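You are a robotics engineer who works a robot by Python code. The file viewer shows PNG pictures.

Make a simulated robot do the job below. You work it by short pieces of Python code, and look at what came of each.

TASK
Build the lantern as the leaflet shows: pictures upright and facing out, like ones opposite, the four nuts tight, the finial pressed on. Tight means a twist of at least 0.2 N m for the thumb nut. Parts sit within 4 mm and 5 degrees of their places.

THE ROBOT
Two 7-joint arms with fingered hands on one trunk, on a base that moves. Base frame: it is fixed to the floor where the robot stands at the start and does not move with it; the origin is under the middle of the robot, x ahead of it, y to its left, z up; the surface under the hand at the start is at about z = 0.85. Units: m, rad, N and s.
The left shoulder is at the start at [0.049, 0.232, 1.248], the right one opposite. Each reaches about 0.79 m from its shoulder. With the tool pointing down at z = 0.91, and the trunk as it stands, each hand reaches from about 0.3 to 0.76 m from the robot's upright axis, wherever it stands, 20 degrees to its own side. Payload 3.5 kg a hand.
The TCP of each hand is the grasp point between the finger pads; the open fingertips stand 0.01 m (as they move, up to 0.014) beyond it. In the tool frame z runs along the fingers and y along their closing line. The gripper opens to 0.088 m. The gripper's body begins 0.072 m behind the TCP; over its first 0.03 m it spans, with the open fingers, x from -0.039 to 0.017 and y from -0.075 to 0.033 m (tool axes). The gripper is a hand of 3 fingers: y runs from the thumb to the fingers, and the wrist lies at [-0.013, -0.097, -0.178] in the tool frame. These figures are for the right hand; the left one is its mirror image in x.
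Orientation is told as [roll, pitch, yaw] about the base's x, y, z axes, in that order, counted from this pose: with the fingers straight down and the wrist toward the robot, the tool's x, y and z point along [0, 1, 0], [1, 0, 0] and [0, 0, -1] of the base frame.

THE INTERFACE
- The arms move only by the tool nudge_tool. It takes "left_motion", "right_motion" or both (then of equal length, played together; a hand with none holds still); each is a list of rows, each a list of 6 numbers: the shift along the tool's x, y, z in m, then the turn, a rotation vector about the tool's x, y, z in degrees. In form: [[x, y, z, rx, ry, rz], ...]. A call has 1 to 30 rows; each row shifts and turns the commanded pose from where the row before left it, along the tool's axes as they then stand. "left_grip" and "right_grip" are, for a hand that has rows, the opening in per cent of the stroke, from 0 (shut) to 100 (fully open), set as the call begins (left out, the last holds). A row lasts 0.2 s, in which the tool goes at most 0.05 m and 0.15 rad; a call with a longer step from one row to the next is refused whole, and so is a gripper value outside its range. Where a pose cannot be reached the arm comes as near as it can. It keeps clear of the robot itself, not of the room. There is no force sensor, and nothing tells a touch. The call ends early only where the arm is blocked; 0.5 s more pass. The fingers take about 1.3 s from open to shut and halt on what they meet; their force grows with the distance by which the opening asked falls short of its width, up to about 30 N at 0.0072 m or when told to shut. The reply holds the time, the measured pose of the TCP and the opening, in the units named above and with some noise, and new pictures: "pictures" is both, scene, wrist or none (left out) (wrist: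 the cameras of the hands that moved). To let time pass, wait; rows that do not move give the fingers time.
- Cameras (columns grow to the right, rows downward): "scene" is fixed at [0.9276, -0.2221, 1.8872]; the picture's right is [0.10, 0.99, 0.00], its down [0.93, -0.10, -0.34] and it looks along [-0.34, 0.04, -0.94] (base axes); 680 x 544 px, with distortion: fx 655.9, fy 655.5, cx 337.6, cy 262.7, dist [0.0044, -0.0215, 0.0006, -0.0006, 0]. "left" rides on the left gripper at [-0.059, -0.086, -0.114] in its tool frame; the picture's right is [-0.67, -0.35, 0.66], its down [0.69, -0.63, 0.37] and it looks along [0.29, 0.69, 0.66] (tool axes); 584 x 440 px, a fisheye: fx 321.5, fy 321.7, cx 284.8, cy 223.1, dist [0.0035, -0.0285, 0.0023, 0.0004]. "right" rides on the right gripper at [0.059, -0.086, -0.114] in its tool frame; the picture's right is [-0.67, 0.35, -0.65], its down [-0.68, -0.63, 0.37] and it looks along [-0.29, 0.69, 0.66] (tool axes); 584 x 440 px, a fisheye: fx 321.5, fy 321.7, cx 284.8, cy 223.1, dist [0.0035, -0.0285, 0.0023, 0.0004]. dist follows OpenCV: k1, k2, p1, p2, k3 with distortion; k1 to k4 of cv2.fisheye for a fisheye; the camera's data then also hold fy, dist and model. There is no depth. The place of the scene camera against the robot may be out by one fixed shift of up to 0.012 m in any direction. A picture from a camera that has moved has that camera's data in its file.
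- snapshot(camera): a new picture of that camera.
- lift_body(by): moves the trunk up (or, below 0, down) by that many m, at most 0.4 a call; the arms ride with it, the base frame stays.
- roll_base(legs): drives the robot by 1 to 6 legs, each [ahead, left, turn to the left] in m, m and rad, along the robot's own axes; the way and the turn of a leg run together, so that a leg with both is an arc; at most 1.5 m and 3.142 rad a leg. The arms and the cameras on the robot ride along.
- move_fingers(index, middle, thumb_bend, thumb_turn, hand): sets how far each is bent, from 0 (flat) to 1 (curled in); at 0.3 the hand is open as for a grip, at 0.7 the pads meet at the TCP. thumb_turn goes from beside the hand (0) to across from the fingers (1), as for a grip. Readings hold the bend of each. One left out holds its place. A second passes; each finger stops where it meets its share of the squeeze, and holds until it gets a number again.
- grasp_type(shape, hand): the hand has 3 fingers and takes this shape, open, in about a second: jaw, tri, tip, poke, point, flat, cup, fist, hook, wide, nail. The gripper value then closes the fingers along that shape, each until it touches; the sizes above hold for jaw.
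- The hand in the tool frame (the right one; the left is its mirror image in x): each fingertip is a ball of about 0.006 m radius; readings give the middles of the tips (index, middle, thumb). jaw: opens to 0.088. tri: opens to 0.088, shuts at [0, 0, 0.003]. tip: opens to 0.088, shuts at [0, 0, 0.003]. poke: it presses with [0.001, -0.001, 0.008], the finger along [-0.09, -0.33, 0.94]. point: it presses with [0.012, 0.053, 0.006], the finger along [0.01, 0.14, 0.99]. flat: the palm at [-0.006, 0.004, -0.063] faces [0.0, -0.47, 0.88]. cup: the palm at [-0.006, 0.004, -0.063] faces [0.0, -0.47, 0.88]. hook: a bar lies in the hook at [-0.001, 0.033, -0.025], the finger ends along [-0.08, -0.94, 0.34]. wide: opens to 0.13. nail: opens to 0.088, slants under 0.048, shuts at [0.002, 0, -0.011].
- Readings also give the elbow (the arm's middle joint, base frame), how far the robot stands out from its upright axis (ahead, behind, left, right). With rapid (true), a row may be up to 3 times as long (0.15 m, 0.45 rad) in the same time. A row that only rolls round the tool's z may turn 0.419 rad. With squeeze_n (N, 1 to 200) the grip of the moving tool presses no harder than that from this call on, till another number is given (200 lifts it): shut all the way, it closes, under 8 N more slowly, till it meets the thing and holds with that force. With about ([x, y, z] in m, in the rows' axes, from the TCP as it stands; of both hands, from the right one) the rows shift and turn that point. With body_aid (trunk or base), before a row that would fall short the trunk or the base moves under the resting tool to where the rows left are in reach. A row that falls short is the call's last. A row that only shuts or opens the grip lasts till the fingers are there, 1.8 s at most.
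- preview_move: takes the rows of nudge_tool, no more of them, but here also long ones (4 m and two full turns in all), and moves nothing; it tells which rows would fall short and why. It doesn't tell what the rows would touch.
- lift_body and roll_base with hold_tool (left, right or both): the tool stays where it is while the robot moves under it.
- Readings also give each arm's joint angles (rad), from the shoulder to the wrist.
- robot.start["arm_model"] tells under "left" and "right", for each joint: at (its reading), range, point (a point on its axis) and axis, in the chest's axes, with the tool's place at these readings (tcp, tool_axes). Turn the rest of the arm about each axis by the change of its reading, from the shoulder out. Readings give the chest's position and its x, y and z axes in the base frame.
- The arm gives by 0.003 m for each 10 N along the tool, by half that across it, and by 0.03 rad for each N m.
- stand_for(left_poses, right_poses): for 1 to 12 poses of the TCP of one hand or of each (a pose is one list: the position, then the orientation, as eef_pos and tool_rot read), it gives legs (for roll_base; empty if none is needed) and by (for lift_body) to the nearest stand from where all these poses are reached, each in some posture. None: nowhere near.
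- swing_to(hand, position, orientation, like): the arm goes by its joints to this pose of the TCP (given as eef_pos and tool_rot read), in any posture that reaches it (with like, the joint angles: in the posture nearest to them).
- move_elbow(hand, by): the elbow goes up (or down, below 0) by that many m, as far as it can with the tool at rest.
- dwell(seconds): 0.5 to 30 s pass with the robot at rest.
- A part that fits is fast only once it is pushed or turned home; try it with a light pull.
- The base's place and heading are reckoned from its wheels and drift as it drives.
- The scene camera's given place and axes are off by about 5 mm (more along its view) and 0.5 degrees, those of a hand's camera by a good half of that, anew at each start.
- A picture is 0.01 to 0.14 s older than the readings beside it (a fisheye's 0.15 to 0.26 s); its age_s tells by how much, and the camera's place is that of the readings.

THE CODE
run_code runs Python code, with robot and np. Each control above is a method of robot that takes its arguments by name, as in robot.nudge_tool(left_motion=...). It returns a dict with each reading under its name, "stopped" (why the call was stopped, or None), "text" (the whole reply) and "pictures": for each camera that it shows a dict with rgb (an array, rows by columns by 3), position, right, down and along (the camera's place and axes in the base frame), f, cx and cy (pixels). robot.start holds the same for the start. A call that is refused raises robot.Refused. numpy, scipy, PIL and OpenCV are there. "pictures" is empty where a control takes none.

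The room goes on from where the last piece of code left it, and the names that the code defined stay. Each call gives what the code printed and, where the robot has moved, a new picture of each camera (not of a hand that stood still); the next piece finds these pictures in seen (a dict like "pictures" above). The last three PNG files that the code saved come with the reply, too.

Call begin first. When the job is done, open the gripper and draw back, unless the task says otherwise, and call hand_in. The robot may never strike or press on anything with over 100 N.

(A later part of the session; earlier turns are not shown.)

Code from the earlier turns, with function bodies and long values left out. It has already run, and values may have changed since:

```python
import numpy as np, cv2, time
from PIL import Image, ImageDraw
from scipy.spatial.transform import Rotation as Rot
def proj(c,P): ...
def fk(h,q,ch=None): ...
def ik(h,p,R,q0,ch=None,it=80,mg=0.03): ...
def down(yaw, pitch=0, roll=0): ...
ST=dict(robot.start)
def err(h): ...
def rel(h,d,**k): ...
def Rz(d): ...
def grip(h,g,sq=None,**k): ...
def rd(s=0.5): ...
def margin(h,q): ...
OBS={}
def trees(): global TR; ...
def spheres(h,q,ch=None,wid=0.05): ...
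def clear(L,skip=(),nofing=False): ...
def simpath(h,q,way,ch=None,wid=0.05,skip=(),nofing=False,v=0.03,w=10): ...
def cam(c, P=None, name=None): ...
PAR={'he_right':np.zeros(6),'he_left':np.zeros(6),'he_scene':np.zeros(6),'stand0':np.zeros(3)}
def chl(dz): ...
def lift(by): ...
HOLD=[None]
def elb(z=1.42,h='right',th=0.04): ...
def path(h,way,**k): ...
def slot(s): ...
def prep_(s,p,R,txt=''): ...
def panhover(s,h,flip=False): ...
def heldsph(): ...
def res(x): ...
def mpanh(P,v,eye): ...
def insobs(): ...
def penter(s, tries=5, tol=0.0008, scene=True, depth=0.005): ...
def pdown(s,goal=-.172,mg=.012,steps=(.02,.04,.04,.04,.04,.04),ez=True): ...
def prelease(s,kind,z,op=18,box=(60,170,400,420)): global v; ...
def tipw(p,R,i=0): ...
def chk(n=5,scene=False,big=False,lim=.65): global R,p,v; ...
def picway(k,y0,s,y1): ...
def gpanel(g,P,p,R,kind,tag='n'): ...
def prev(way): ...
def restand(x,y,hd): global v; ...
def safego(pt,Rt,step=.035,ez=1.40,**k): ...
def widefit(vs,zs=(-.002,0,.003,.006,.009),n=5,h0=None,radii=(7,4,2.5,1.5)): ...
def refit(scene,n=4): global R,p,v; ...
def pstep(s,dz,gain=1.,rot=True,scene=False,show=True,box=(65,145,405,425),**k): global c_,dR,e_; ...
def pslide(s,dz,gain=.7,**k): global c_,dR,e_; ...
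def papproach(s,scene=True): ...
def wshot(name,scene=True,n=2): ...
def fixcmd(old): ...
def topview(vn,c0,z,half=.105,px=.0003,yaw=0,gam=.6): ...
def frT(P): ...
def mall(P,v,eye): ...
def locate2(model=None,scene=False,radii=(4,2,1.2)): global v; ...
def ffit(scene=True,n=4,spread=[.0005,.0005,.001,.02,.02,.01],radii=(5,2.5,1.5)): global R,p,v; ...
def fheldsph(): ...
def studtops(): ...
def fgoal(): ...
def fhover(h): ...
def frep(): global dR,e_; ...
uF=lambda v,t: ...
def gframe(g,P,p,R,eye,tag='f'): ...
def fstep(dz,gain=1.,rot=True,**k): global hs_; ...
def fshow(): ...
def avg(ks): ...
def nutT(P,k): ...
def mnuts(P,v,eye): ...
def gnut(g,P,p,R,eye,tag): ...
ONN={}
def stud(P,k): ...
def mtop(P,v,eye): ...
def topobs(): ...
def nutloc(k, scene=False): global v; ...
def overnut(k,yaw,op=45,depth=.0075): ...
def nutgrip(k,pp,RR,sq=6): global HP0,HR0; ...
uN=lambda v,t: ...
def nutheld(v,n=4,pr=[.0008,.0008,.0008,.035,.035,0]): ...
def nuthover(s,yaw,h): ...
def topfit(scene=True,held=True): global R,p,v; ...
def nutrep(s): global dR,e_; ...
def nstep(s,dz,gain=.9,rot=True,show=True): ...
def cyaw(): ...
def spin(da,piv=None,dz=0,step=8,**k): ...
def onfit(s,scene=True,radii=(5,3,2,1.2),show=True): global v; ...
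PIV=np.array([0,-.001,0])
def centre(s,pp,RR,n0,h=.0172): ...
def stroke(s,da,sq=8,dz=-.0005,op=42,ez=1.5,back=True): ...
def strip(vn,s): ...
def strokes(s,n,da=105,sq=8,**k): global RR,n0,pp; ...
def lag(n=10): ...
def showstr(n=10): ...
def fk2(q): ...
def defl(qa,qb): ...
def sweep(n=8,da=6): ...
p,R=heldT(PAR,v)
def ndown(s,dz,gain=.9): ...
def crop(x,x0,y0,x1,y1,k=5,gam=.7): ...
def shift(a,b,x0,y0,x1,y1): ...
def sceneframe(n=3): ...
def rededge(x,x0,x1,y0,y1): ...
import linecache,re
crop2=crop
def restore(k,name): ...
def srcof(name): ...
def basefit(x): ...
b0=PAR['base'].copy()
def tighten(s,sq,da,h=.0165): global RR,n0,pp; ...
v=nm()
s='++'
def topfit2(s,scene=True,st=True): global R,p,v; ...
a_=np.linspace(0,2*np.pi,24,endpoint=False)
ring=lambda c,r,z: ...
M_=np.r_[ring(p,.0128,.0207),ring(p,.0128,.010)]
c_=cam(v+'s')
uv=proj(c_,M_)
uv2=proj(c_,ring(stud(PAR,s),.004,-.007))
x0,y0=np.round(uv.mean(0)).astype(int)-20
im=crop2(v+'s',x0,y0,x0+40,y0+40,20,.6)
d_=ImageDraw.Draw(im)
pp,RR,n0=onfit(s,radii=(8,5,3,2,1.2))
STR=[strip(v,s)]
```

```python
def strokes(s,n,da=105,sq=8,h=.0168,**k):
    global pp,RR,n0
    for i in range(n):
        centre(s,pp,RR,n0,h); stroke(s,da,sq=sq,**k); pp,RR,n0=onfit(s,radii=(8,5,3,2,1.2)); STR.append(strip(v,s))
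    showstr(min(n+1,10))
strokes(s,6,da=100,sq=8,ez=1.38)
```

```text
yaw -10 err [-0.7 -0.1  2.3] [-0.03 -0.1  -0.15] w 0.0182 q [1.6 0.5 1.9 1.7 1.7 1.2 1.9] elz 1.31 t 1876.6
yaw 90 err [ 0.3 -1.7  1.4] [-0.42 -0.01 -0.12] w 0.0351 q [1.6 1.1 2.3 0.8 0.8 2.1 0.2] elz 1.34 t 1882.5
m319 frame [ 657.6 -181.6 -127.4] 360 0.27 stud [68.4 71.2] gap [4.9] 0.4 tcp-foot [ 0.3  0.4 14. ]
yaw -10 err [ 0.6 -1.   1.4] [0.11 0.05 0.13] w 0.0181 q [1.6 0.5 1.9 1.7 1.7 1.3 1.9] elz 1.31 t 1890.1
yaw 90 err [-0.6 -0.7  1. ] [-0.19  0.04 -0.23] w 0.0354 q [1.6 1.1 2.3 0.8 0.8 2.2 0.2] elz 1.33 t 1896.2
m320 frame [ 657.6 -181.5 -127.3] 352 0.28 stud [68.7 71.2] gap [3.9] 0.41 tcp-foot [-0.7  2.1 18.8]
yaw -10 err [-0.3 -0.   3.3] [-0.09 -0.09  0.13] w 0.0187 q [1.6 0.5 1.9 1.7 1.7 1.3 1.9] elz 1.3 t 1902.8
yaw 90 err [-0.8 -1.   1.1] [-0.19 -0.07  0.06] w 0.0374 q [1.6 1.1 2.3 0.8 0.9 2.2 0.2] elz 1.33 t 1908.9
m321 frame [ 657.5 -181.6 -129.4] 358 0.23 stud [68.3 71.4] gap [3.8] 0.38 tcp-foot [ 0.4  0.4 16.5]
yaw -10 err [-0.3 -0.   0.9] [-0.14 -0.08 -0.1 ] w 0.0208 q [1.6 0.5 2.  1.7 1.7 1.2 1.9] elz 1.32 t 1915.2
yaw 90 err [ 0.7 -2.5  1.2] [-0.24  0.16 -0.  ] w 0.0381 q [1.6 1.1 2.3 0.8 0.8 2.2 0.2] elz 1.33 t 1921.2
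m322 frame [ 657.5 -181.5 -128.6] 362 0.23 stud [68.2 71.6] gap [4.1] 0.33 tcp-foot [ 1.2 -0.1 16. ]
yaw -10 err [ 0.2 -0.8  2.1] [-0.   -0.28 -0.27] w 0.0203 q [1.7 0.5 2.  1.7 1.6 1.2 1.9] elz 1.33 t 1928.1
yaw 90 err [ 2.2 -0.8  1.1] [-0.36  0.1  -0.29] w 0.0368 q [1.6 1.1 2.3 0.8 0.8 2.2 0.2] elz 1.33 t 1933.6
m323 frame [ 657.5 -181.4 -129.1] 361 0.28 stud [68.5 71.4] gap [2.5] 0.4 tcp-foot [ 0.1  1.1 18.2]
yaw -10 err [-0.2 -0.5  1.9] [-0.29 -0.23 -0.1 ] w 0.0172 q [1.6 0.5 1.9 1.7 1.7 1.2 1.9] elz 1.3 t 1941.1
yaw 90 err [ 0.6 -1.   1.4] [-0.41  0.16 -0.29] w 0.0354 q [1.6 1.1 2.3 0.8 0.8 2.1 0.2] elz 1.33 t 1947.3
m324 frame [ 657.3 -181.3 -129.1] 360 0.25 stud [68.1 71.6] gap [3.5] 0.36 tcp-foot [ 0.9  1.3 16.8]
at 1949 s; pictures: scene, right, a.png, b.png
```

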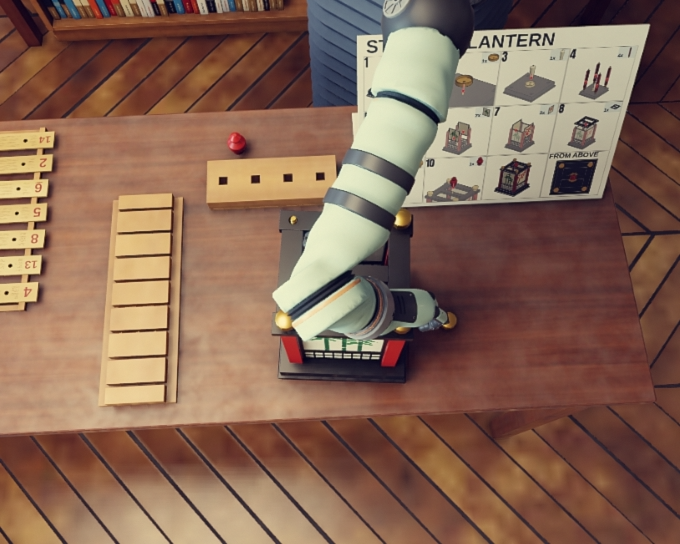

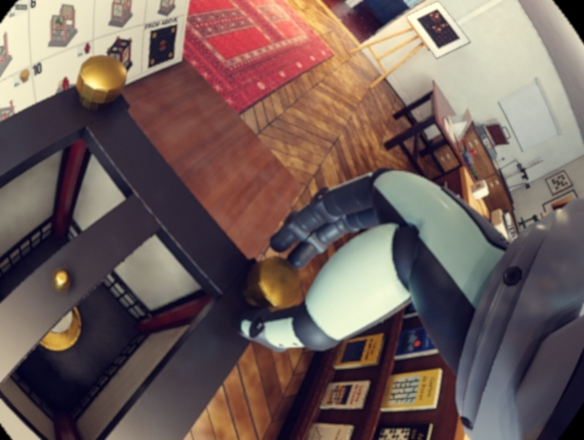

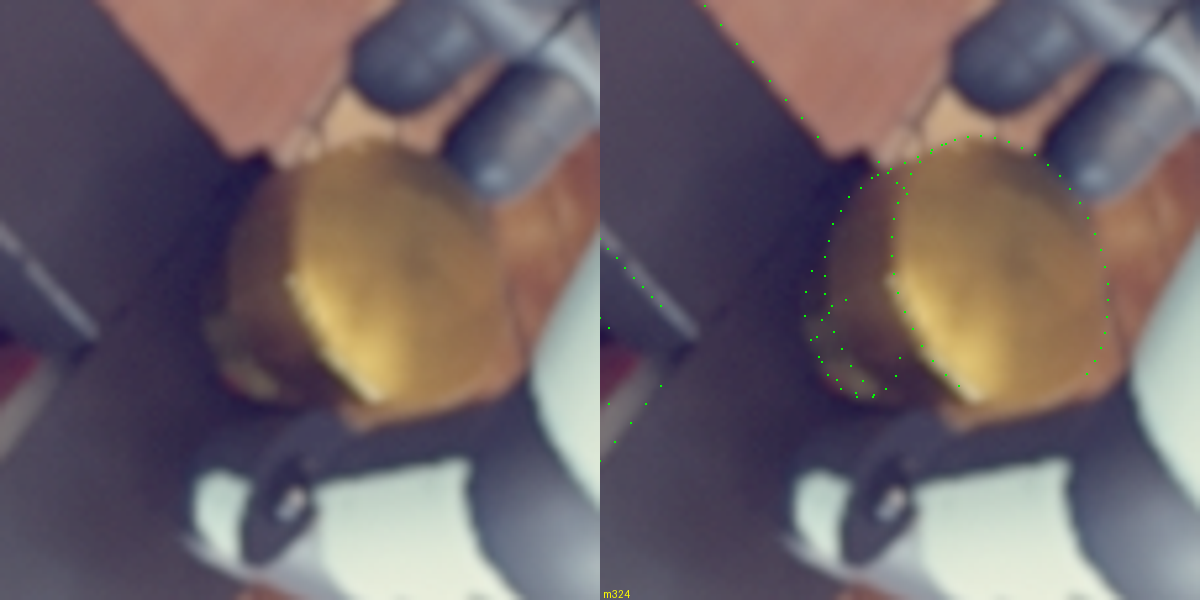

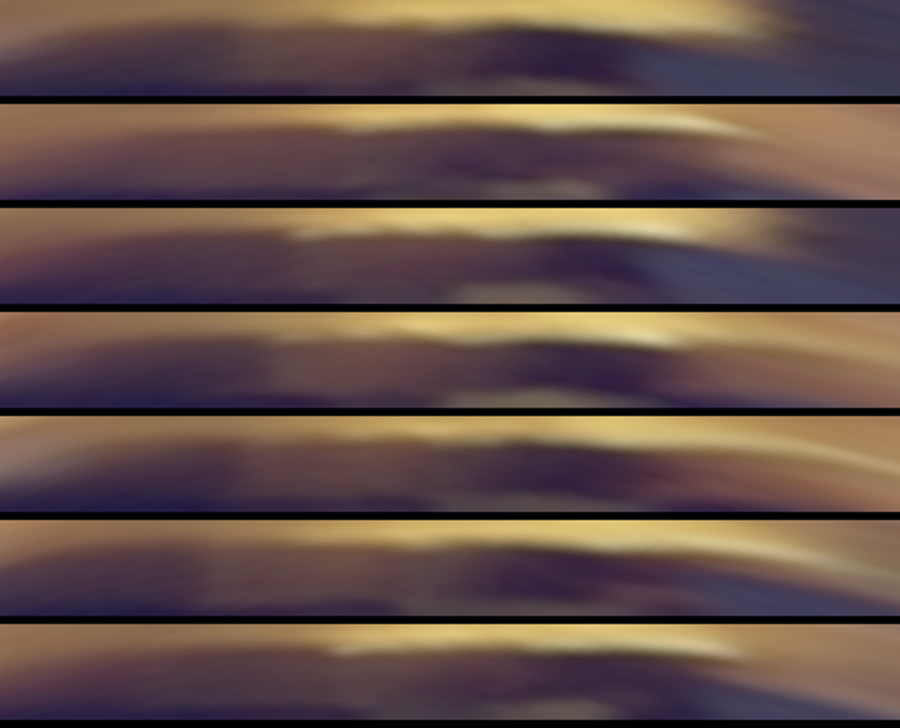

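```python
def stroke(s,da,sq=8,dz=-.0005,op=42,ez=1.5,back=True):
    grip('right',0,sq=sq,quiet=True); rd(.5)
    spin(-da,piv=PIV,dz=dz); rd(.5); qa=ST['right_joint angles']; tips=np.array(ST['right_fingertips'])
    grip('right',op,quiet=True); rd(.5); d=defl(qa,ST['right_joint angles']); TQ.append(d[1][2]/30); print('  torque est',round(TQ[-1],2),d[0],'tips x',(tips[:,0]*1000).round(1))
    if back: spin(da,piv=PIV,dz=-dz); elb(ez)
    return tips
TQ=[]
for i in range(6):
    strokes(s,1,da=100,sq=8,ez=1.36)
    if TQ[-1]>.1: break
showstr(7)
```

```text
yaw -10 err [ 0.9 -0.3  2.5] [-0.43 -0.03 -0.15] w 0.0178 q [1.6 0.5 1.9 1.7 1.7 1.3 1.9] elz 1.3 t 1954.0
  torque est -0.02 [ 0.1 -0.4 -0.5] tips x [ 8.5 -6.8  0.4]
yaw 90 err [ 2.1 -1.2  1.8] [-0.3  0.1 -0. ] w 0.0353 q [1.6 1.1 2.3 0.8 0.9 2.2 0.2] elz 1.33 t 1959.4
m325 frame [ 657.6 -181.4 -129. ] 357 0.26 stud [68.2 71.5] gap [2.9] 0.36 tcp-foot [-0.7  1.7 17.2]
yaw -10 err [ 0.9 -0.4  1.4] [-0.02 -0.04 -0.1 ] w 0.0193 q [1.5 0.5 1.9 1.7 1.7 1.4 1.9] elz 1.28 t 1964.8
  torque est -0.03 [ 0.2 -0.7  0.2] tips x [ 7.6 -6.2  0.1]
yaw 90 err [ 1.  -0.2  2.2] [-0.36 -0.07 -0.17] w 0.035 q [1.6 1.1 2.2 0.8 0.9 2.2 0.2] elz 1.33 t 1971.3
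m326 frame [ 657.3 -181.5 -130.9] 347 0.28 stud [67.9 71.7] gap [3.2] 0.37 tcp-foot [-1.3  1.9 16.9]
yaw -10 err [ 1.  -0.4  2. ] [-0.1  -0.14  0.08] w 0.0209 q [1.5 0.5 1.9 1.7 1.7 1.4 1.9] elz 1.28 t 1977.9
  torque est 0.04 [ 0.  -0.4 -0.5] tips x [ 7.7 -6.5 -0.8]
yaw 90 err [ 1.2 -1.2  2. ] [-0.36  0.04 -0.06] w 0.0357 q [1.5 1.1 2.3 0.8 0.9 2.2 0.2] elz 1.33 t 1983.9
m327 frame [ 657.7 -181.4 -128.1] 352 0.26 stud [68.8 71.3] gap [1.9] 0.38 tcp-foot [-0.5  1.2 18.3]
yaw -10 err [-0.6 -0.5  2.7] [-0.4  -0.21 -0.1 ] w 0.0192 q [1.5 0.4 1.9 1.7 1.7 1.4 1.9] elz 1.28 t 1990.8
  torque est 0.0 [ 0.4 -0.4  0.2] tips x [ 7.3 -7.8 -1.2]
yaw 90 err [ 2.3 -1.   2.2] [-0.42 -0.01  0.17] w 0.0363 q [1.5 1.1 2.2 0.8 0.9 2.2 0.2] elz 1.33 t 1996.4
m328 frame [ 657.5 -181.4 -128.7] 328 0.24 stud [69.4 71. ] gap [1.9] 0.4 tcp-foot [ 0.9  0.6 17.6]
yaw -10 err [0.1 1.4 3.3] [-0.07  0.03  0.08] w 0.0199 q [1.5 0.4 1.9 1.7 1.7 1.4 1.9] elz 1.28 t 2003.8
  torque est 0.01 [ 0.1 -0.1  0.9] tips x [ 6.5 -6.9 -0.3]
yaw 90 err [ 0.6 -0.2  1.7] [ 0.1  -0.18 -0.  ] w 0.0367 q [1.5 1.1 2.2 0.8 0.9 2.2 0.1] elz 1.32 t 2009.6
m329 frame [ 657.3 -181.3 -130. ] 356 0.24 stud [68.8 71.2] gap [1.9] 0.36 tcp-foot [ 0.1  1.4 16. ]
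yaw -10 err [-0.   0.3  2.5] [-0.18 -0.3  -0.1 ] w 0.0204 q [1.5 0.4 1.8 1.7 1.7 1.4 1.9] elz 1.28 t 2015.8
  torque est 0.1 [-0.6  1.   0.2] tips x [ 7.9 -7.5  0.2]
yaw 90 err [ 1.2 -0.7  1.1] [-0.36 -0.07 -0.23] w 0.0364 q [1.5 1.1 2.2 0.8 0.9 2.2 0.1] elz 1.33 t 2022.6
m330 frame [ 657.5 -181.1 -129.5] 358 0.26 stud [68.7 71.1] gap [0.8] 0.31 tcp-foot [-0.2  1.1 18.3]
at 2023 s; pictures: scene, a.png, b.png
```

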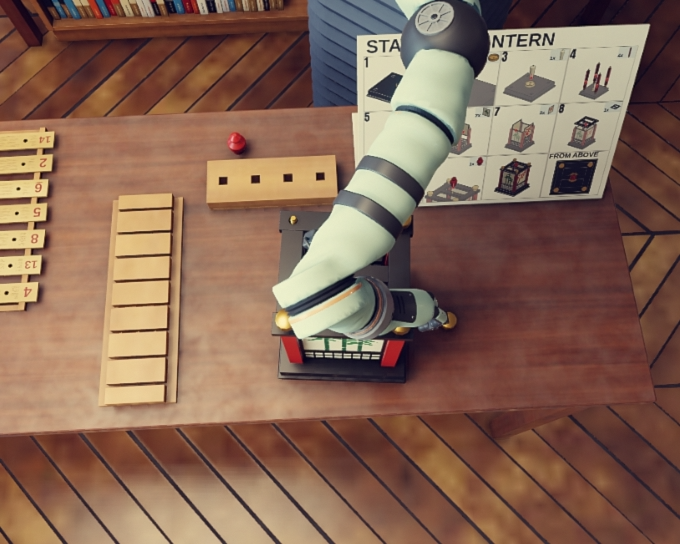

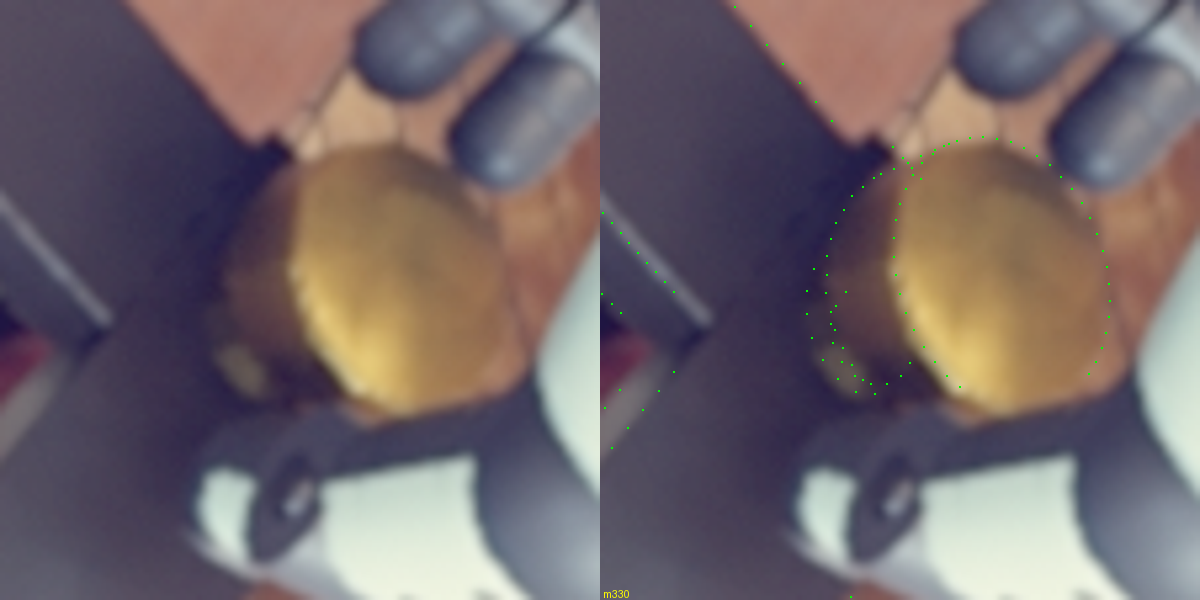

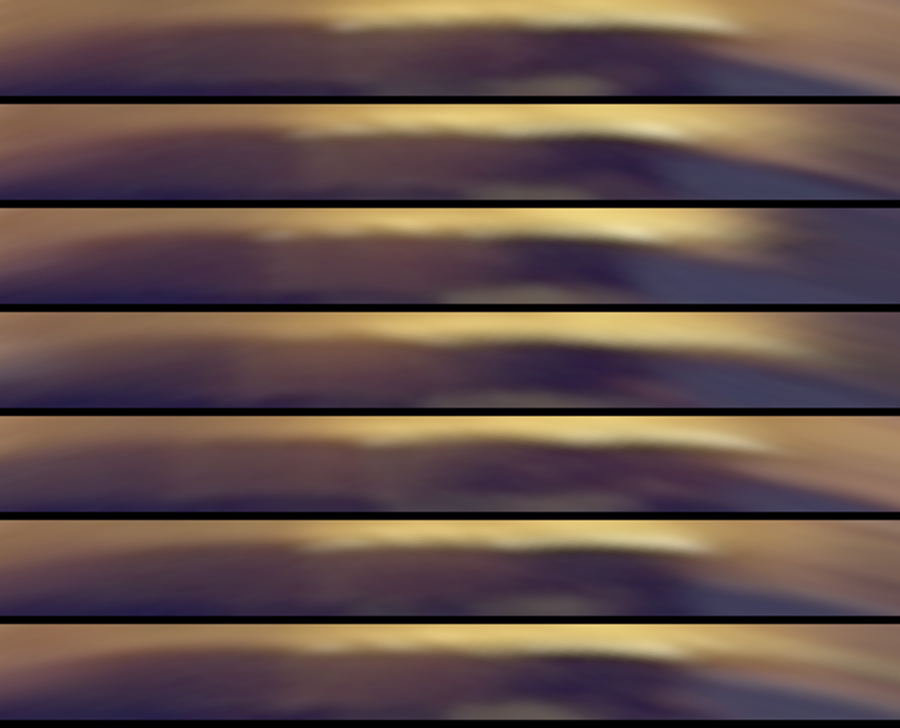

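```python
tighten(s,14,45); tighten(s,22,50)
```

```text
yaw 45 err [-0.7 -0.8  0.6] [-0.1  -0.49  0.14] w 0.0172 q [1.6 0.8 2.  1.4 1.5 1.9 0.7] elz 1.32 t 2027.3
loaded frame [ 657.5 -182.2 -137. ] [[0.007, 0.0121, 0.0035], [-0.0073, 0.0144, 0.0041], [-0.0012, -0.0195, 0.0019]]
deflection (array([-0. ,  0.4, -0.9]), array([ 3.5, -0.1,  3.3])) torque est 0.11 free frame [ 657.3 -181.7 -135.2]
yaw 90 err [ 0.4 -0.5  1.8] [-0.01 -0.07 -0.12] w 0.0359 q [1.5 1.1 2.2 0.8 0.9 2.2 0.1] elz 1.32 t 2032.3
m331 frame [ 657.5 -181.2 -128.4] 360 0.27 stud [69.3 70.9] gap [-0.6] 0.39 tcp-foot [-1.1  0.8 18. ]
base [ 660.1 -184.   885.4 -131. ] 26 0.14
yaw 40 err [ 1.9 -0.2  0.7] [-0.06 -0.03 -0.13] w 0.0167 q [1.6 0.8 2.  1.4 1.5 1.8 0.8] elz 1.32 t 2037.0
loaded frame [ 657.3 -181.7 -134.8] [[0.0069, 0.0115, 0.0032], [-0.0082, 0.011, 0.0029], [-0.0018, -0.0186, 0.0018]]
deflection (array([-0.1, -0.8, -0.1]), array([ 0.4, -0.8, -0.2])) torque est -0.01 free frame [ 657.4 -181.6 -136.8]
yaw 90 err [ 2.3 -1.4  2.7] [-0.53  0.1   0.11] w 0.035 q [1.5 1.1 2.2 0.8 0.9 2.2 0.1] elz 1.32 t 2042.2
m332 frame [ 657.3 -181.1 -129.3] 325 5.82 stud [69.2 70.8] gap [-0.4] 0.37 tcp-foot [ 1.3  1.3 17.3]
base [ 660.1 -184.1  885.4 -129.8] 24 0.14
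at 2043 s; pictures: scene, a.png, b.png
```

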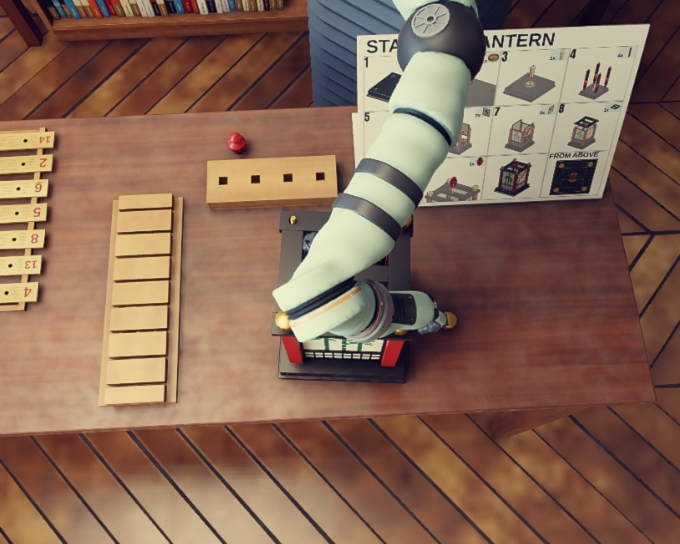

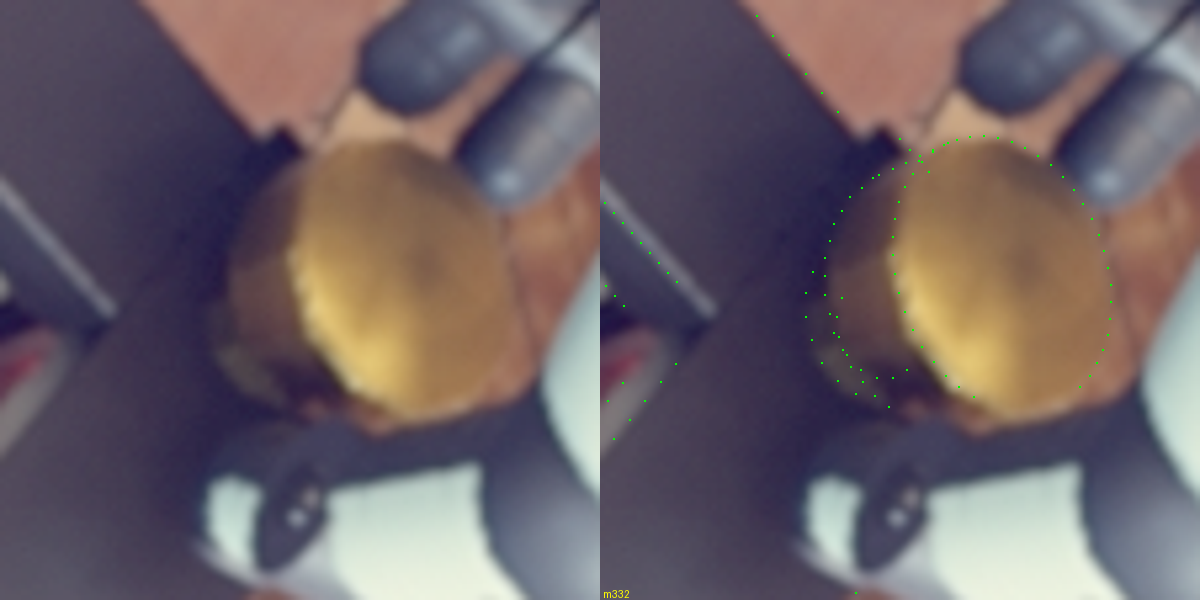

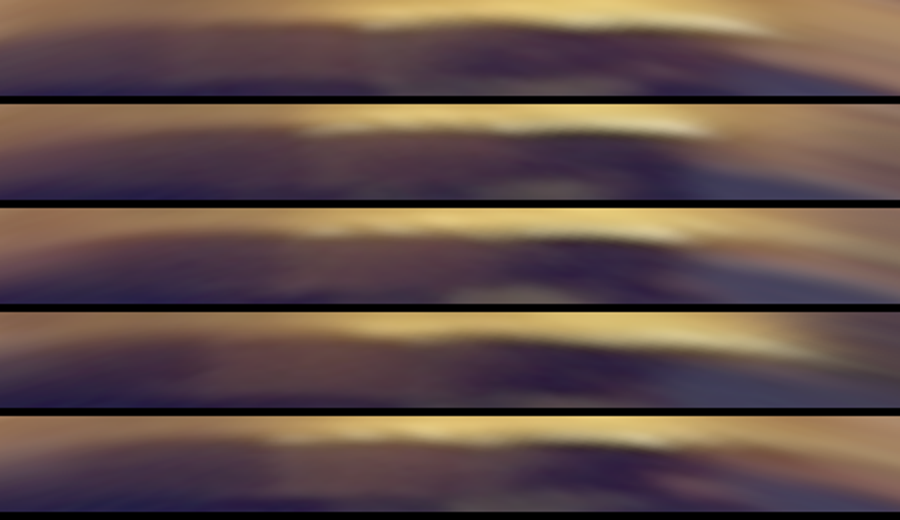

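```python
def tighten(s,sq,da,h=.0165):
    global pp,RR,n0
    centre(s,pp,RR,n0,h)
    grip('right',0,sq=sq,quiet=True); rd(.5)
    spin(-da,piv=PIV); rd(.5); qa=ST['right_joint angles']; tp=np.array(ST['right_fingertips']); f1=sceneframe(1)
    grip('right',42,quiet=True); rd(.5); d=defl(qa,ST['right_joint angles']); TQ.append(d[1][2]/30); print('  deflection',*d,'TORQUE',round(TQ[-1],2),'tips x',(tp[:,0]*1000).round(1),'frame',f1,sceneframe(1))
    spin(da,piv=PIV)
    pp,RR,n0=onfit(s,radii=(8,5,3,2,1.2)); STR.append(strip(v,s)); showstr(6)
for i in range(4):
    tighten(s,14,50)
    if TQ[-1]>.18: break
```

```text
yaw 40 err [ 1.6 -0.9  1.9] [ 0.   -0.2  -0.02] w 0.0169 q [1.6 0.8 2.  1.4 1.5 1.8 0.8] elz 1.32 t 2047.0
  deflection [0. 0. 0.] [ 0.  0. -0.] TORQUE -0.0 tips x [ 9.3 -7.  -0.5] frame [ 657.2 -181.8 -134.9] [ 657.4 -181.6 -135.6]
yaw 90 err [ 0.2 -1.   1.5] [-0.24  0.1   0.11] w 0.0357 q [1.5 1.1 2.2 0.8 0.9 2.2 0.1] elz 1.32 t 2052.2
m333 frame [ 657.5 -181.1 -128.2] 363 0.23 stud [69.3 70.8] gap [0.4] 0.35 tcp-foot [-0.5  0.9 16.1]
yaw 40 err [ 1.3 -0.   1.2] [-0.05  0.13  0.27] w 0.0176 q [1.6 0.8 2.  1.4 1.5 1.8 0.8] elz 1.32 t 2057.0
  deflection [0.2 0.9 0.3] [0.7 0.1 4.1] TORQUE 0.14 tips x [ 7.9 -7.5 -0.5] frame [ 657.4 -181.8 -135.4] [ 657.4 -181.7 -134.4]
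yaw 90 err [1.7 0.3 0.5] [-0.3  -0.01 -0.12] w 0.036 q [1.5 1.1 2.2 0.8 0.9 2.2 0.1] elz 1.32 t 2062.8
m334 frame [ 657.2 -181.3 -129.7] 357 0.25 stud [69.3 70.8] gap [0.6] 0.37 tcp-foot [-0.1  1.2 13.6]
yaw 40 err [ 1.  -0.   0.9] [-0.09  0.09  0.55] w 0.0161 q [1.5 0.7 2.  1.4 1.5 1.8 0.8] elz 1.32 t 2068.2
  deflection [ 0.1 -0.  -0.9] [-0.7 -0.3 11.4] TORQUE 0.38 tips x [ 7.1 -7.9 -0.3] frame [ 657.5 -181.8 -136.5] [ 657.4 -181.7 -135.1]
yaw 90 err [ 1.1 -0.9  1. ] [-0.24 -0.24  0.  ] w 0.0374 q [1.5 1.1 2.2 0.8 1.  2.2 0.1] elz 1.32 t 2073.6
m335 frame [ 657.5 -181.2 -127.7] 360 0.25 stud [69.2 70.9] gap [0.7] 0.31 tcp-foot [ 0.   0.3 17.3]
at 2074 s; pictures: scene, a.png, b.png
```

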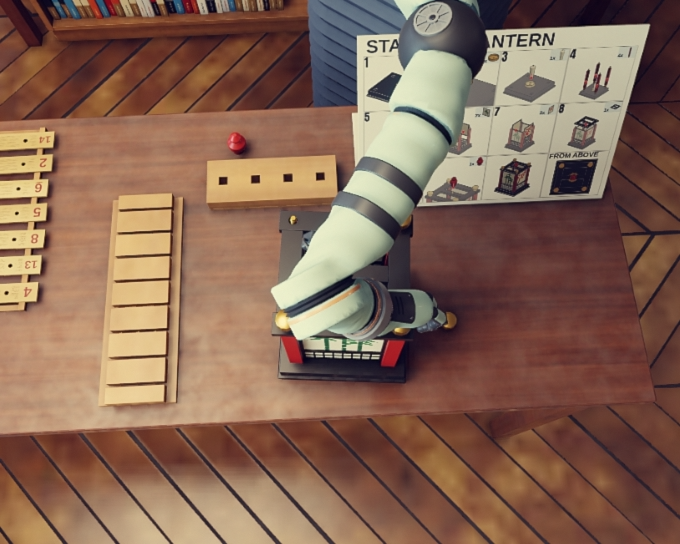

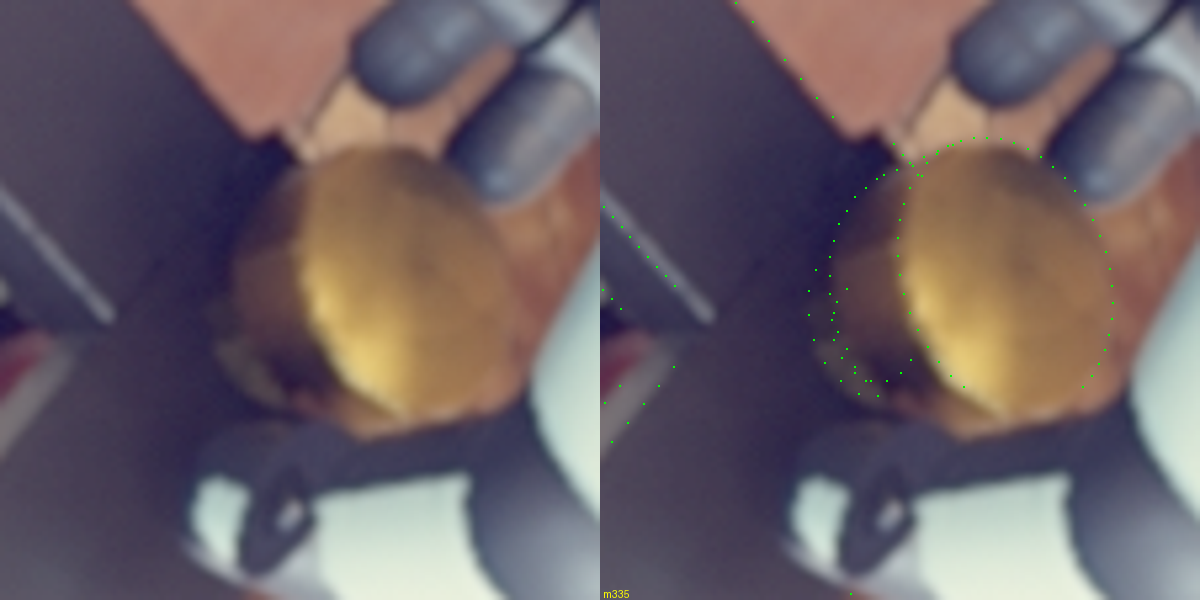

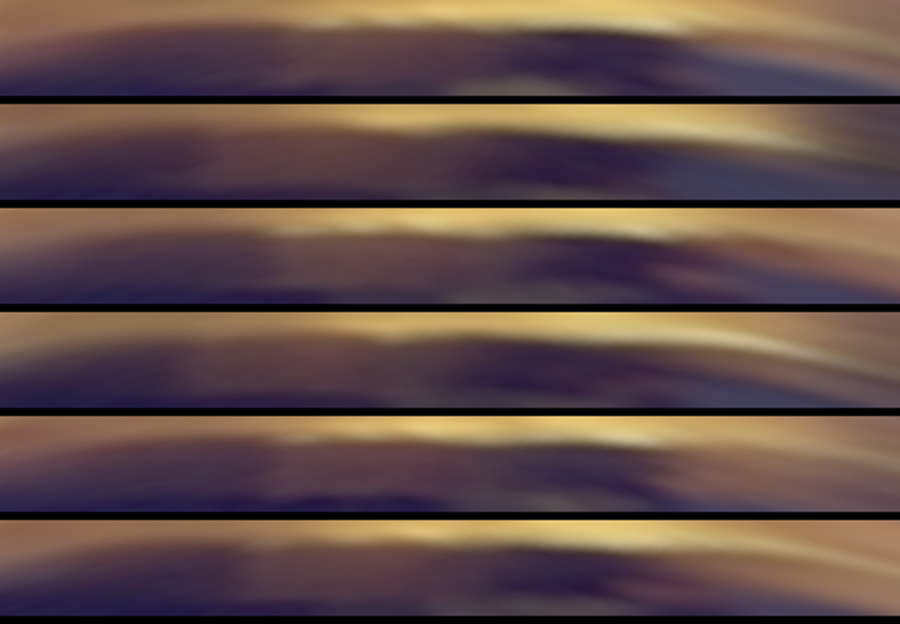

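```python
tighten(s,22,45)
```

```text
yaw 45 err [0.6 2.2 1.3] [ 0.06 -0.08  0.48] w 0.0166 q [1.5 0.8 2.  1.4 1.5 1.9 0.7] elz 1.32 t 2077.5
  deflection [-0.2 -0.7 -1.1] [0.3 0.  7.4] TORQUE 0.25 tips x [ 7.7 -7.8 -5.2] frame [ 657.6 -181.7 -136.4] [ 657.4 -181.7 -134.8]
yaw 90 err [ 0.9 -1.8  1.9] [-0.07 -0.07 -0.17] w 0.0368 q [1.5 1.1 2.2 0.8 1.  2.2 0.1] elz 1.33 t 2082.5
m336 frame [ 657.4 -181.3 -129.5] 362 0.25 stud [69.5 70.8] gap [0.7] 0.34 tcp-foot [-0.4  0.  17.5]
at 2083 s; pictures: scene, a.png, b.png
```

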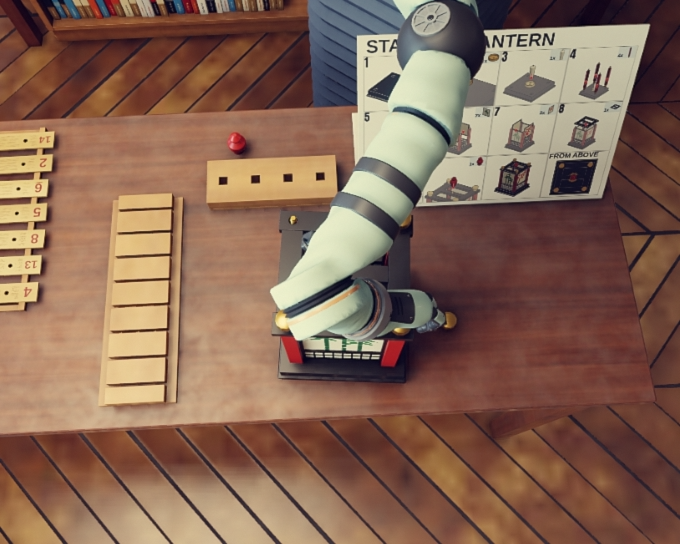

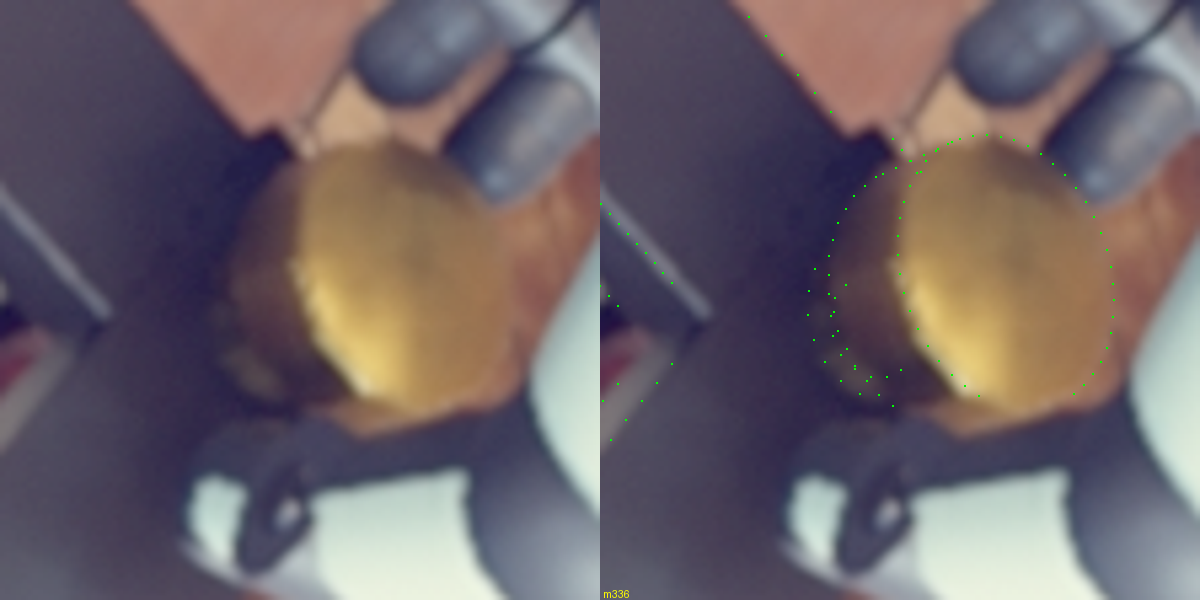

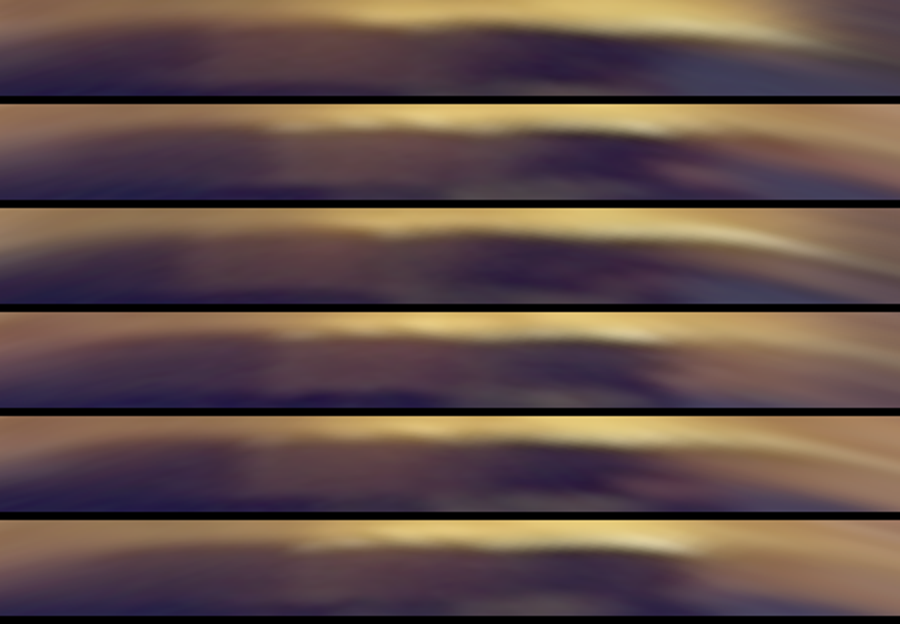

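```python
rel('right',(0,0,.04),v=.008); PAR['base']=np.r_[PAR['fr'][0]+.0005,PAR['fr'][1],b0[2],PAR['fr'][5]]; topobs()
print(srcof('simpath')); print(srcof('trees'))
for k in OBS: print(k,np.array(OBS[k]).min(0).round(3),np.array(OBS[k]).max(0).round(3))
```

```text
r at [ 0.7357 -0.1163  1.1451] [-0.4  0.3 89.9] err [0.8 1.7 2. ] [-0.1 -0.  -0.1] w 0.0368 t 2084.6
None
None
leaf [ 0.313 -0.14   0.86 ] [0.487 0.293 1.127]
candle [ 0.644 -0.191  0.885] [ 0.67  -0.166  0.965]
P++ [ 0.723 -0.127  0.885] [ 0.745 -0.105  1.093]
rack [ 0.365 -0.391  0.85 ] [ 0.453 -0.167  0.882]
base [ 0.55  -0.286  0.85 ] [ 0.764 -0.071  0.885]
P+- [ 0.709 -0.266  0.885] [ 0.73  -0.244  1.093]
P-+ [ 0.583 -0.113  0.885] [ 0.605 -0.091  1.093]
P-- [ 0.569 -0.252  0.885] [ 0.591 -0.23   1.093]
I+xL [ 0.719 -0.245  0.885] [ 0.735 -0.126  0.935]
I+yL [ 0.604 -0.117  0.885] [ 0.724 -0.101  0.935]
I-xL [ 0.579 -0.231  0.885] [ 0.595 -0.111  0.935]
I-yL [ 0.59  -0.256  0.885] [ 0.71  -0.24   0.935]
I+xP [ 0.719 -0.245  0.935] [ 0.735 -0.126  1.074]
I-xP [ 0.579 -0.231  0.935] [ 0.595 -0.111  1.074]
I+yP [ 0.604 -0.117  0.935] [ 0.724 -0.101  1.074]
I-yP [ 0.59  -0.256  0.935] [ 0.71  -0.24   1.074]
frame [ 0.562 -0.28   1.077] [ 0.753 -0.083  1.088]
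nutb [ 0.668 -0.026  0.85 ] [ 0.69  -0.004  0.87 ]
nutS-+ [ 0.585 -0.113  1.089] [ 0.607 -0.091  1.113]
nutS+- [ 0.707 -0.27   1.089] [ 0.729 -0.248  1.113]
nutS++ [ 0.724 -0.131  1.09 ] [ 0.746 -0.109  1.114]
at 2085 s; pictures: scene, right
```

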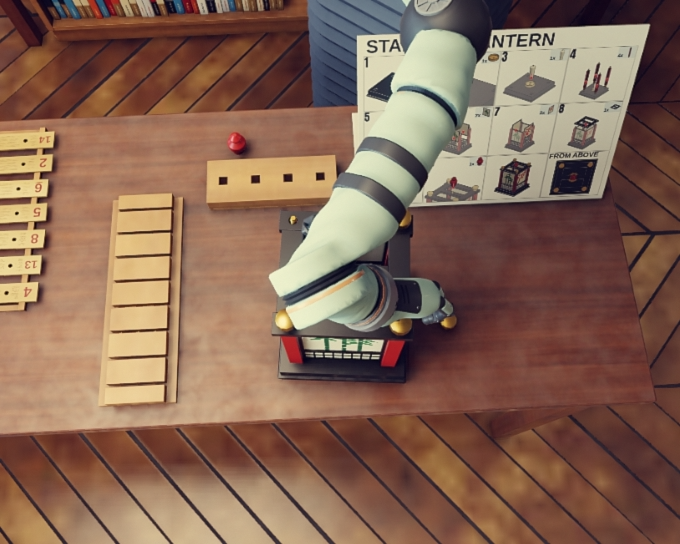

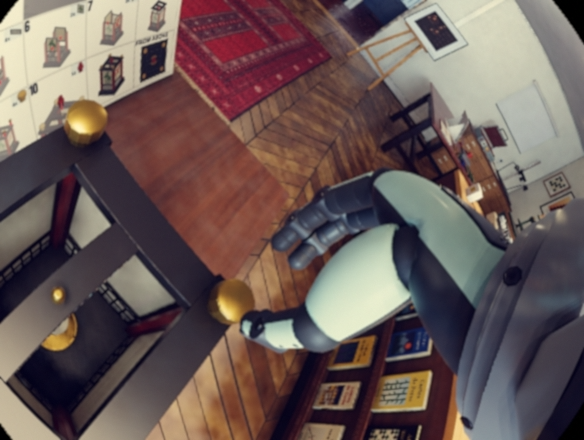

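```python
Rd=Rz(np.degrees(PAR['fr'][5]-b0[3]))
for k in OBS:
    if k[0] in 'PI' or k in('base','candle'): OBS[k]=(np.array(OBS[k])-np.r_[b0[:2],0])@Rd.T+np.r_[PAR['base'][:2],0]
trees()
def allsrc(name):
    for k in sorted([k for k in linecache.cache if str(k).startswith('code')],key=lambda k:-int(k[4:])):
        L_=linecache.getlines(k)
        for i,l in enumerate(L_):
            if l.startswith('def '+name+'('):
                j=i+1
                while j<len(L_) and (L_[j][0].isspace()): j+=1
                return ''.join(L_[i:j])
print(allsrc('simpath')); print(allsrc('spheres')); print(allsrc('clear'))
q0=np.array(ST['right_joint angles']); nb=PAR['nb'][:3]
for yw in (20,10,0,-10,-20,-30,-40):
    way=[(np.array([.72,-.05,1.17]),down(60)),(np.array([.69,0,1.16]),down((60+yw)/2)),(nb+[0,.01,.28],down(yw)),(nb+[0,.01,.18],down(yw)),(nb+[0,0,.08],down(yw)),(nb+[0,0,.017],down(yw))]
    o=simpath('right',q0,way,wid=.04,skip=('nutb',),nofing=True); print(yw,o and {k:(np.round(x,3) if not isinstance(x,tuple) else x) for k,x in o.items()})
```

```text
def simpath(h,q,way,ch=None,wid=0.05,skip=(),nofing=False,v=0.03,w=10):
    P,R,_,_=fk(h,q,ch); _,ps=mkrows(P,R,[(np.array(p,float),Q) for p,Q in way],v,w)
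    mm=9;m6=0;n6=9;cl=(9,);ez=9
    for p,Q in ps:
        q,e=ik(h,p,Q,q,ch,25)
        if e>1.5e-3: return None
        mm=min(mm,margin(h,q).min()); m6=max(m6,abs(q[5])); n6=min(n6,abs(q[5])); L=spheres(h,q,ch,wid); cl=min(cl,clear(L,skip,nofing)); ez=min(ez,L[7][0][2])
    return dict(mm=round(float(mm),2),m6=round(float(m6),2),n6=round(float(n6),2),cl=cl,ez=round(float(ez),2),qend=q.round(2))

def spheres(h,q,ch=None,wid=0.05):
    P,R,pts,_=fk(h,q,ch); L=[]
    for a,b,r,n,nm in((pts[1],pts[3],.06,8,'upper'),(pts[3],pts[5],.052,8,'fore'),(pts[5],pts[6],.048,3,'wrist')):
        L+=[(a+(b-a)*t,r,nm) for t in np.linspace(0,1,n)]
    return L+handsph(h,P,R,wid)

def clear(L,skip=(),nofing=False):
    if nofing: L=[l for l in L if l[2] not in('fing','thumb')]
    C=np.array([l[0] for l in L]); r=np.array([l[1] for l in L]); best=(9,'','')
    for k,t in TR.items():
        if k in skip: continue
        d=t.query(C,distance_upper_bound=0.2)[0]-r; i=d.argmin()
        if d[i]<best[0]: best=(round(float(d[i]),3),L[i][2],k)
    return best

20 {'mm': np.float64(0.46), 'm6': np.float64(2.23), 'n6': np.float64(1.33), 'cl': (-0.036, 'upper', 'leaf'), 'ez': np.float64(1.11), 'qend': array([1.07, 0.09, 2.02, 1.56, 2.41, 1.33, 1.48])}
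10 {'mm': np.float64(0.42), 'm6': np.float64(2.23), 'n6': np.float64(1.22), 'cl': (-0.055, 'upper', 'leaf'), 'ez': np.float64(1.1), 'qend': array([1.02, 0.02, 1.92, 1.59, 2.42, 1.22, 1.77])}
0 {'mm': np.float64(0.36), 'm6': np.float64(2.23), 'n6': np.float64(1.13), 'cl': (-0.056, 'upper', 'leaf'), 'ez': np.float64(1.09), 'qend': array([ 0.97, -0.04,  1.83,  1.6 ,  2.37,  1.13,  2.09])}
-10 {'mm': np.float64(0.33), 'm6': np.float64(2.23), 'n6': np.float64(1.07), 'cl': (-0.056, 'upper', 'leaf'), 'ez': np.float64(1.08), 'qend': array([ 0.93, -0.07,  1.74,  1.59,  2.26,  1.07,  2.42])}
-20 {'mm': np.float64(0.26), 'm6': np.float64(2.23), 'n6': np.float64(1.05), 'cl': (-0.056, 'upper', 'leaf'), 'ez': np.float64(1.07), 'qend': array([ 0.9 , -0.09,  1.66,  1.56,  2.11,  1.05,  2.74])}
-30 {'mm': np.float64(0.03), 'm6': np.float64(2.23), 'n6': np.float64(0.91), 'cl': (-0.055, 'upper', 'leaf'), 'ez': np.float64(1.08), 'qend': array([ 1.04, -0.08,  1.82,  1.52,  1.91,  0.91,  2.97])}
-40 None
at 2085 s; pictures: none, as the robot has not moved
```

```python
print(allsrc('ik')); print(allsrc('chl')); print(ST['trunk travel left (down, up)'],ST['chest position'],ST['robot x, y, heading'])
def nullscan(pt,Rt,q,ch=None,wid=.04,skip=(),n=40):
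    q,e=ik('right',pt,Rt,np.array(q,float),ch,100); out=[]
    if e>1.5e-3: return out
    for sg in(1,-1):
        x=q.copy(); prevd=None
        for i in range(n):
            P0,R0_,_,_=fk('right',x,ch); J=np.zeros((6,7))
            for j in range(7):
                y=x.copy(); y[j]+=1e-5; P1,R1,_,_=fk('right',y,ch); J[:,j]=np.r_[P1-P0,Rot.from_matrix(R1@R0_.T).as_rotvec()]/1e-5
            d=np.linalg.svd(J)[2][-1]
            d=d*(sg*np.sign(d[0]+1e-9) if prevd is None else np.sign(d@prevd)); prevd=d
            x,e=ik('right',pt,Rt,x+.08*d,ch,25)
            if e>1.5e-3 or margin('right',x).min()<.08: break
            L=spheres('right',x,ch,wid); out.append((clear(L,skip,True),round(L[7][0][2],3),x.round(2)))
    return out
for yw in (30,20,10,0,-10,-20):
    o=nullscan(nb+[0,0,.017],down(yw),[1.5,.3,2.3,1.5,1.9,1,1.5],skip=('nutb',))
    if o: b=max(o,key=lambda x:x[0][0]); t=max(o,key=lambda x:x[1]); print(yw,'best',b,'\n   top',t)
```

```text
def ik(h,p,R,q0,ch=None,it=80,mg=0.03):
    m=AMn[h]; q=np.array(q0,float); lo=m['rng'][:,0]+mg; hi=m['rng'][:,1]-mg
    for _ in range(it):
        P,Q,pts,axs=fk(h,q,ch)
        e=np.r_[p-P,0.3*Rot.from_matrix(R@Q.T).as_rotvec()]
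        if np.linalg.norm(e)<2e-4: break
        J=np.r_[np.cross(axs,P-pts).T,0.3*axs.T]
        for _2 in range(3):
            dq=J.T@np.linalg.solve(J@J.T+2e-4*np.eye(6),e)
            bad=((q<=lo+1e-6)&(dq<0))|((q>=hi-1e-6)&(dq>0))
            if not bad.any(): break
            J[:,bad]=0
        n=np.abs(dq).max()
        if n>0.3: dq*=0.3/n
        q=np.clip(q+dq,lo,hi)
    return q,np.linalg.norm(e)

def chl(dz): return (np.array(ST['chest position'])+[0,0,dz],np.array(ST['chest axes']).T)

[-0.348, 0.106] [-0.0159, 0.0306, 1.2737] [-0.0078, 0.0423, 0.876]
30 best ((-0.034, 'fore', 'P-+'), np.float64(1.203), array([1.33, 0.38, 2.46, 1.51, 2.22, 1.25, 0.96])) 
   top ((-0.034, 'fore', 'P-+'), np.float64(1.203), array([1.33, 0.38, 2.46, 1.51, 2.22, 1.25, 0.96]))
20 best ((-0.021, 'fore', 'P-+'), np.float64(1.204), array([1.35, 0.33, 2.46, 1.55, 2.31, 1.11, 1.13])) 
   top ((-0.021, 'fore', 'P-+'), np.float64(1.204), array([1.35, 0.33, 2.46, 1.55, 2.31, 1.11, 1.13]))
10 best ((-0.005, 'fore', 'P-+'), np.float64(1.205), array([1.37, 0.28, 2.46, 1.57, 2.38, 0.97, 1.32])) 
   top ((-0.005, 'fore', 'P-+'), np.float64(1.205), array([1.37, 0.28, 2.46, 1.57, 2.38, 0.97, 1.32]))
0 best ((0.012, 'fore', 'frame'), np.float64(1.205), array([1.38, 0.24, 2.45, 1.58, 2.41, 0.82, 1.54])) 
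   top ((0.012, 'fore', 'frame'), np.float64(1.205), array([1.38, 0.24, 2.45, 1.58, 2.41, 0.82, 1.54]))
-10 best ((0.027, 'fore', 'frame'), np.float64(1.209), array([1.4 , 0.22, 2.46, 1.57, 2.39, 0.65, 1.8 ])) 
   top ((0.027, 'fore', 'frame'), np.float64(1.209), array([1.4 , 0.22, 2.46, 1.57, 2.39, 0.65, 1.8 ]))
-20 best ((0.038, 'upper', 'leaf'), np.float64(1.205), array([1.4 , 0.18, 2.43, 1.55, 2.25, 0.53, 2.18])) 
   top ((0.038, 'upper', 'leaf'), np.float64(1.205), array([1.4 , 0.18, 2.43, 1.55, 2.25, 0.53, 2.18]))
at 2085 s; pictures: none, as the robot has not moved
```

```python
for dz in (0,.04,.08):
  for yw in (-10,-20,-30):
    o=nullscan(nb+[0,0,.017],down(yw),[1.4,.2,2.3,1.5,2.2,.6,2.],ch=chl(dz),skip=('nutb',))
    if o: b=max(o,key=lambda x:x[0][0]); ok=[x[1] for x in o if x[0][0]>.015]; print(dz,yw,'best',b,'ok elbow range',ok and (min(ok),max(ok)))
```

```text
0 -10 best ((0.027, 'fore', 'frame'), np.float64(1.194), array([1.36, 0.17, 2.39, 1.57, 2.35, 0.7 , 1.89])) ok elbow range (np.float64(1.194), np.float64(1.21))
0 -20 best ((0.041, 'wrist', 'P-+'), np.float64(1.212), array([1.42, 0.2 , 2.47, 1.55, 2.27, 0.5 , 2.13])) ok elbow range (np.float64(1.19), np.float64(1.212))
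0.04 -10 best ((0.027, 'fore', 'frame'), np.float64(1.205), array([1.26, 0.16, 2.39, 1.46, 2.43, 0.63, 1.92])) ok elbow range (np.float64(1.191), np.float64(1.219))
0.04 -20 best ((0.041, 'wrist', 'P-+'), np.float64(1.223), array([1.32, 0.2 , 2.48, 1.43, 2.34, 0.44, 2.16])) ok elbow range (np.float64(1.189), np.float64(1.223))
0.08 -10 best ((0.027, 'fore', 'frame'), np.float64(1.218), array([1.17, 0.17, 2.4 , 1.31, 2.5 , 0.55, 1.95])) ok elbow range (np.float64(1.193), np.float64(1.23))
0.08 -20 best ((0.041, 'wrist', 'P-+'), np.float64(1.225), array([1.19, 0.17, 2.44, 1.28, 2.33, 0.39, 2.3 ])) ok elbow range (np.float64(1.196), np.float64(1.225))
at 2085 s; pictures: none, as the robot has not moved
```

```python
print(allsrc('lift'))
lift(.04)
print(ST['right_eef_pos'],err('right'))
safego(np.array([.71,-.03,1.18]),down(60),step=.05,ez=1.40)
safego(np.array([.69,.0,1.16]),down(-20),step=.05,ez=1.40)
```

```text
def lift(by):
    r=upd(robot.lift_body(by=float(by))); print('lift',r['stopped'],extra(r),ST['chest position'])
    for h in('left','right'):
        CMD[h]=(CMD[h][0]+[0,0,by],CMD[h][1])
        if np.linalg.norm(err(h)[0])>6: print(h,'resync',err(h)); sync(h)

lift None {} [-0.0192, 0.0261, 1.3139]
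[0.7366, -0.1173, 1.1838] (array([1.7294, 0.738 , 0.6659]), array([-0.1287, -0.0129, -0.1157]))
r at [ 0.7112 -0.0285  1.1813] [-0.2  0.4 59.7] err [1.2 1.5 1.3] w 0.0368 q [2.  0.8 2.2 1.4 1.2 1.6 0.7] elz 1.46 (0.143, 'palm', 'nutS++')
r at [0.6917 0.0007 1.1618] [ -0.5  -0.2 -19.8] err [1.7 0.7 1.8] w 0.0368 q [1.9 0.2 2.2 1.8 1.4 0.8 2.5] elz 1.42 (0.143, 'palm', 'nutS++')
at 2098 s; pictures: scene, right, left
```

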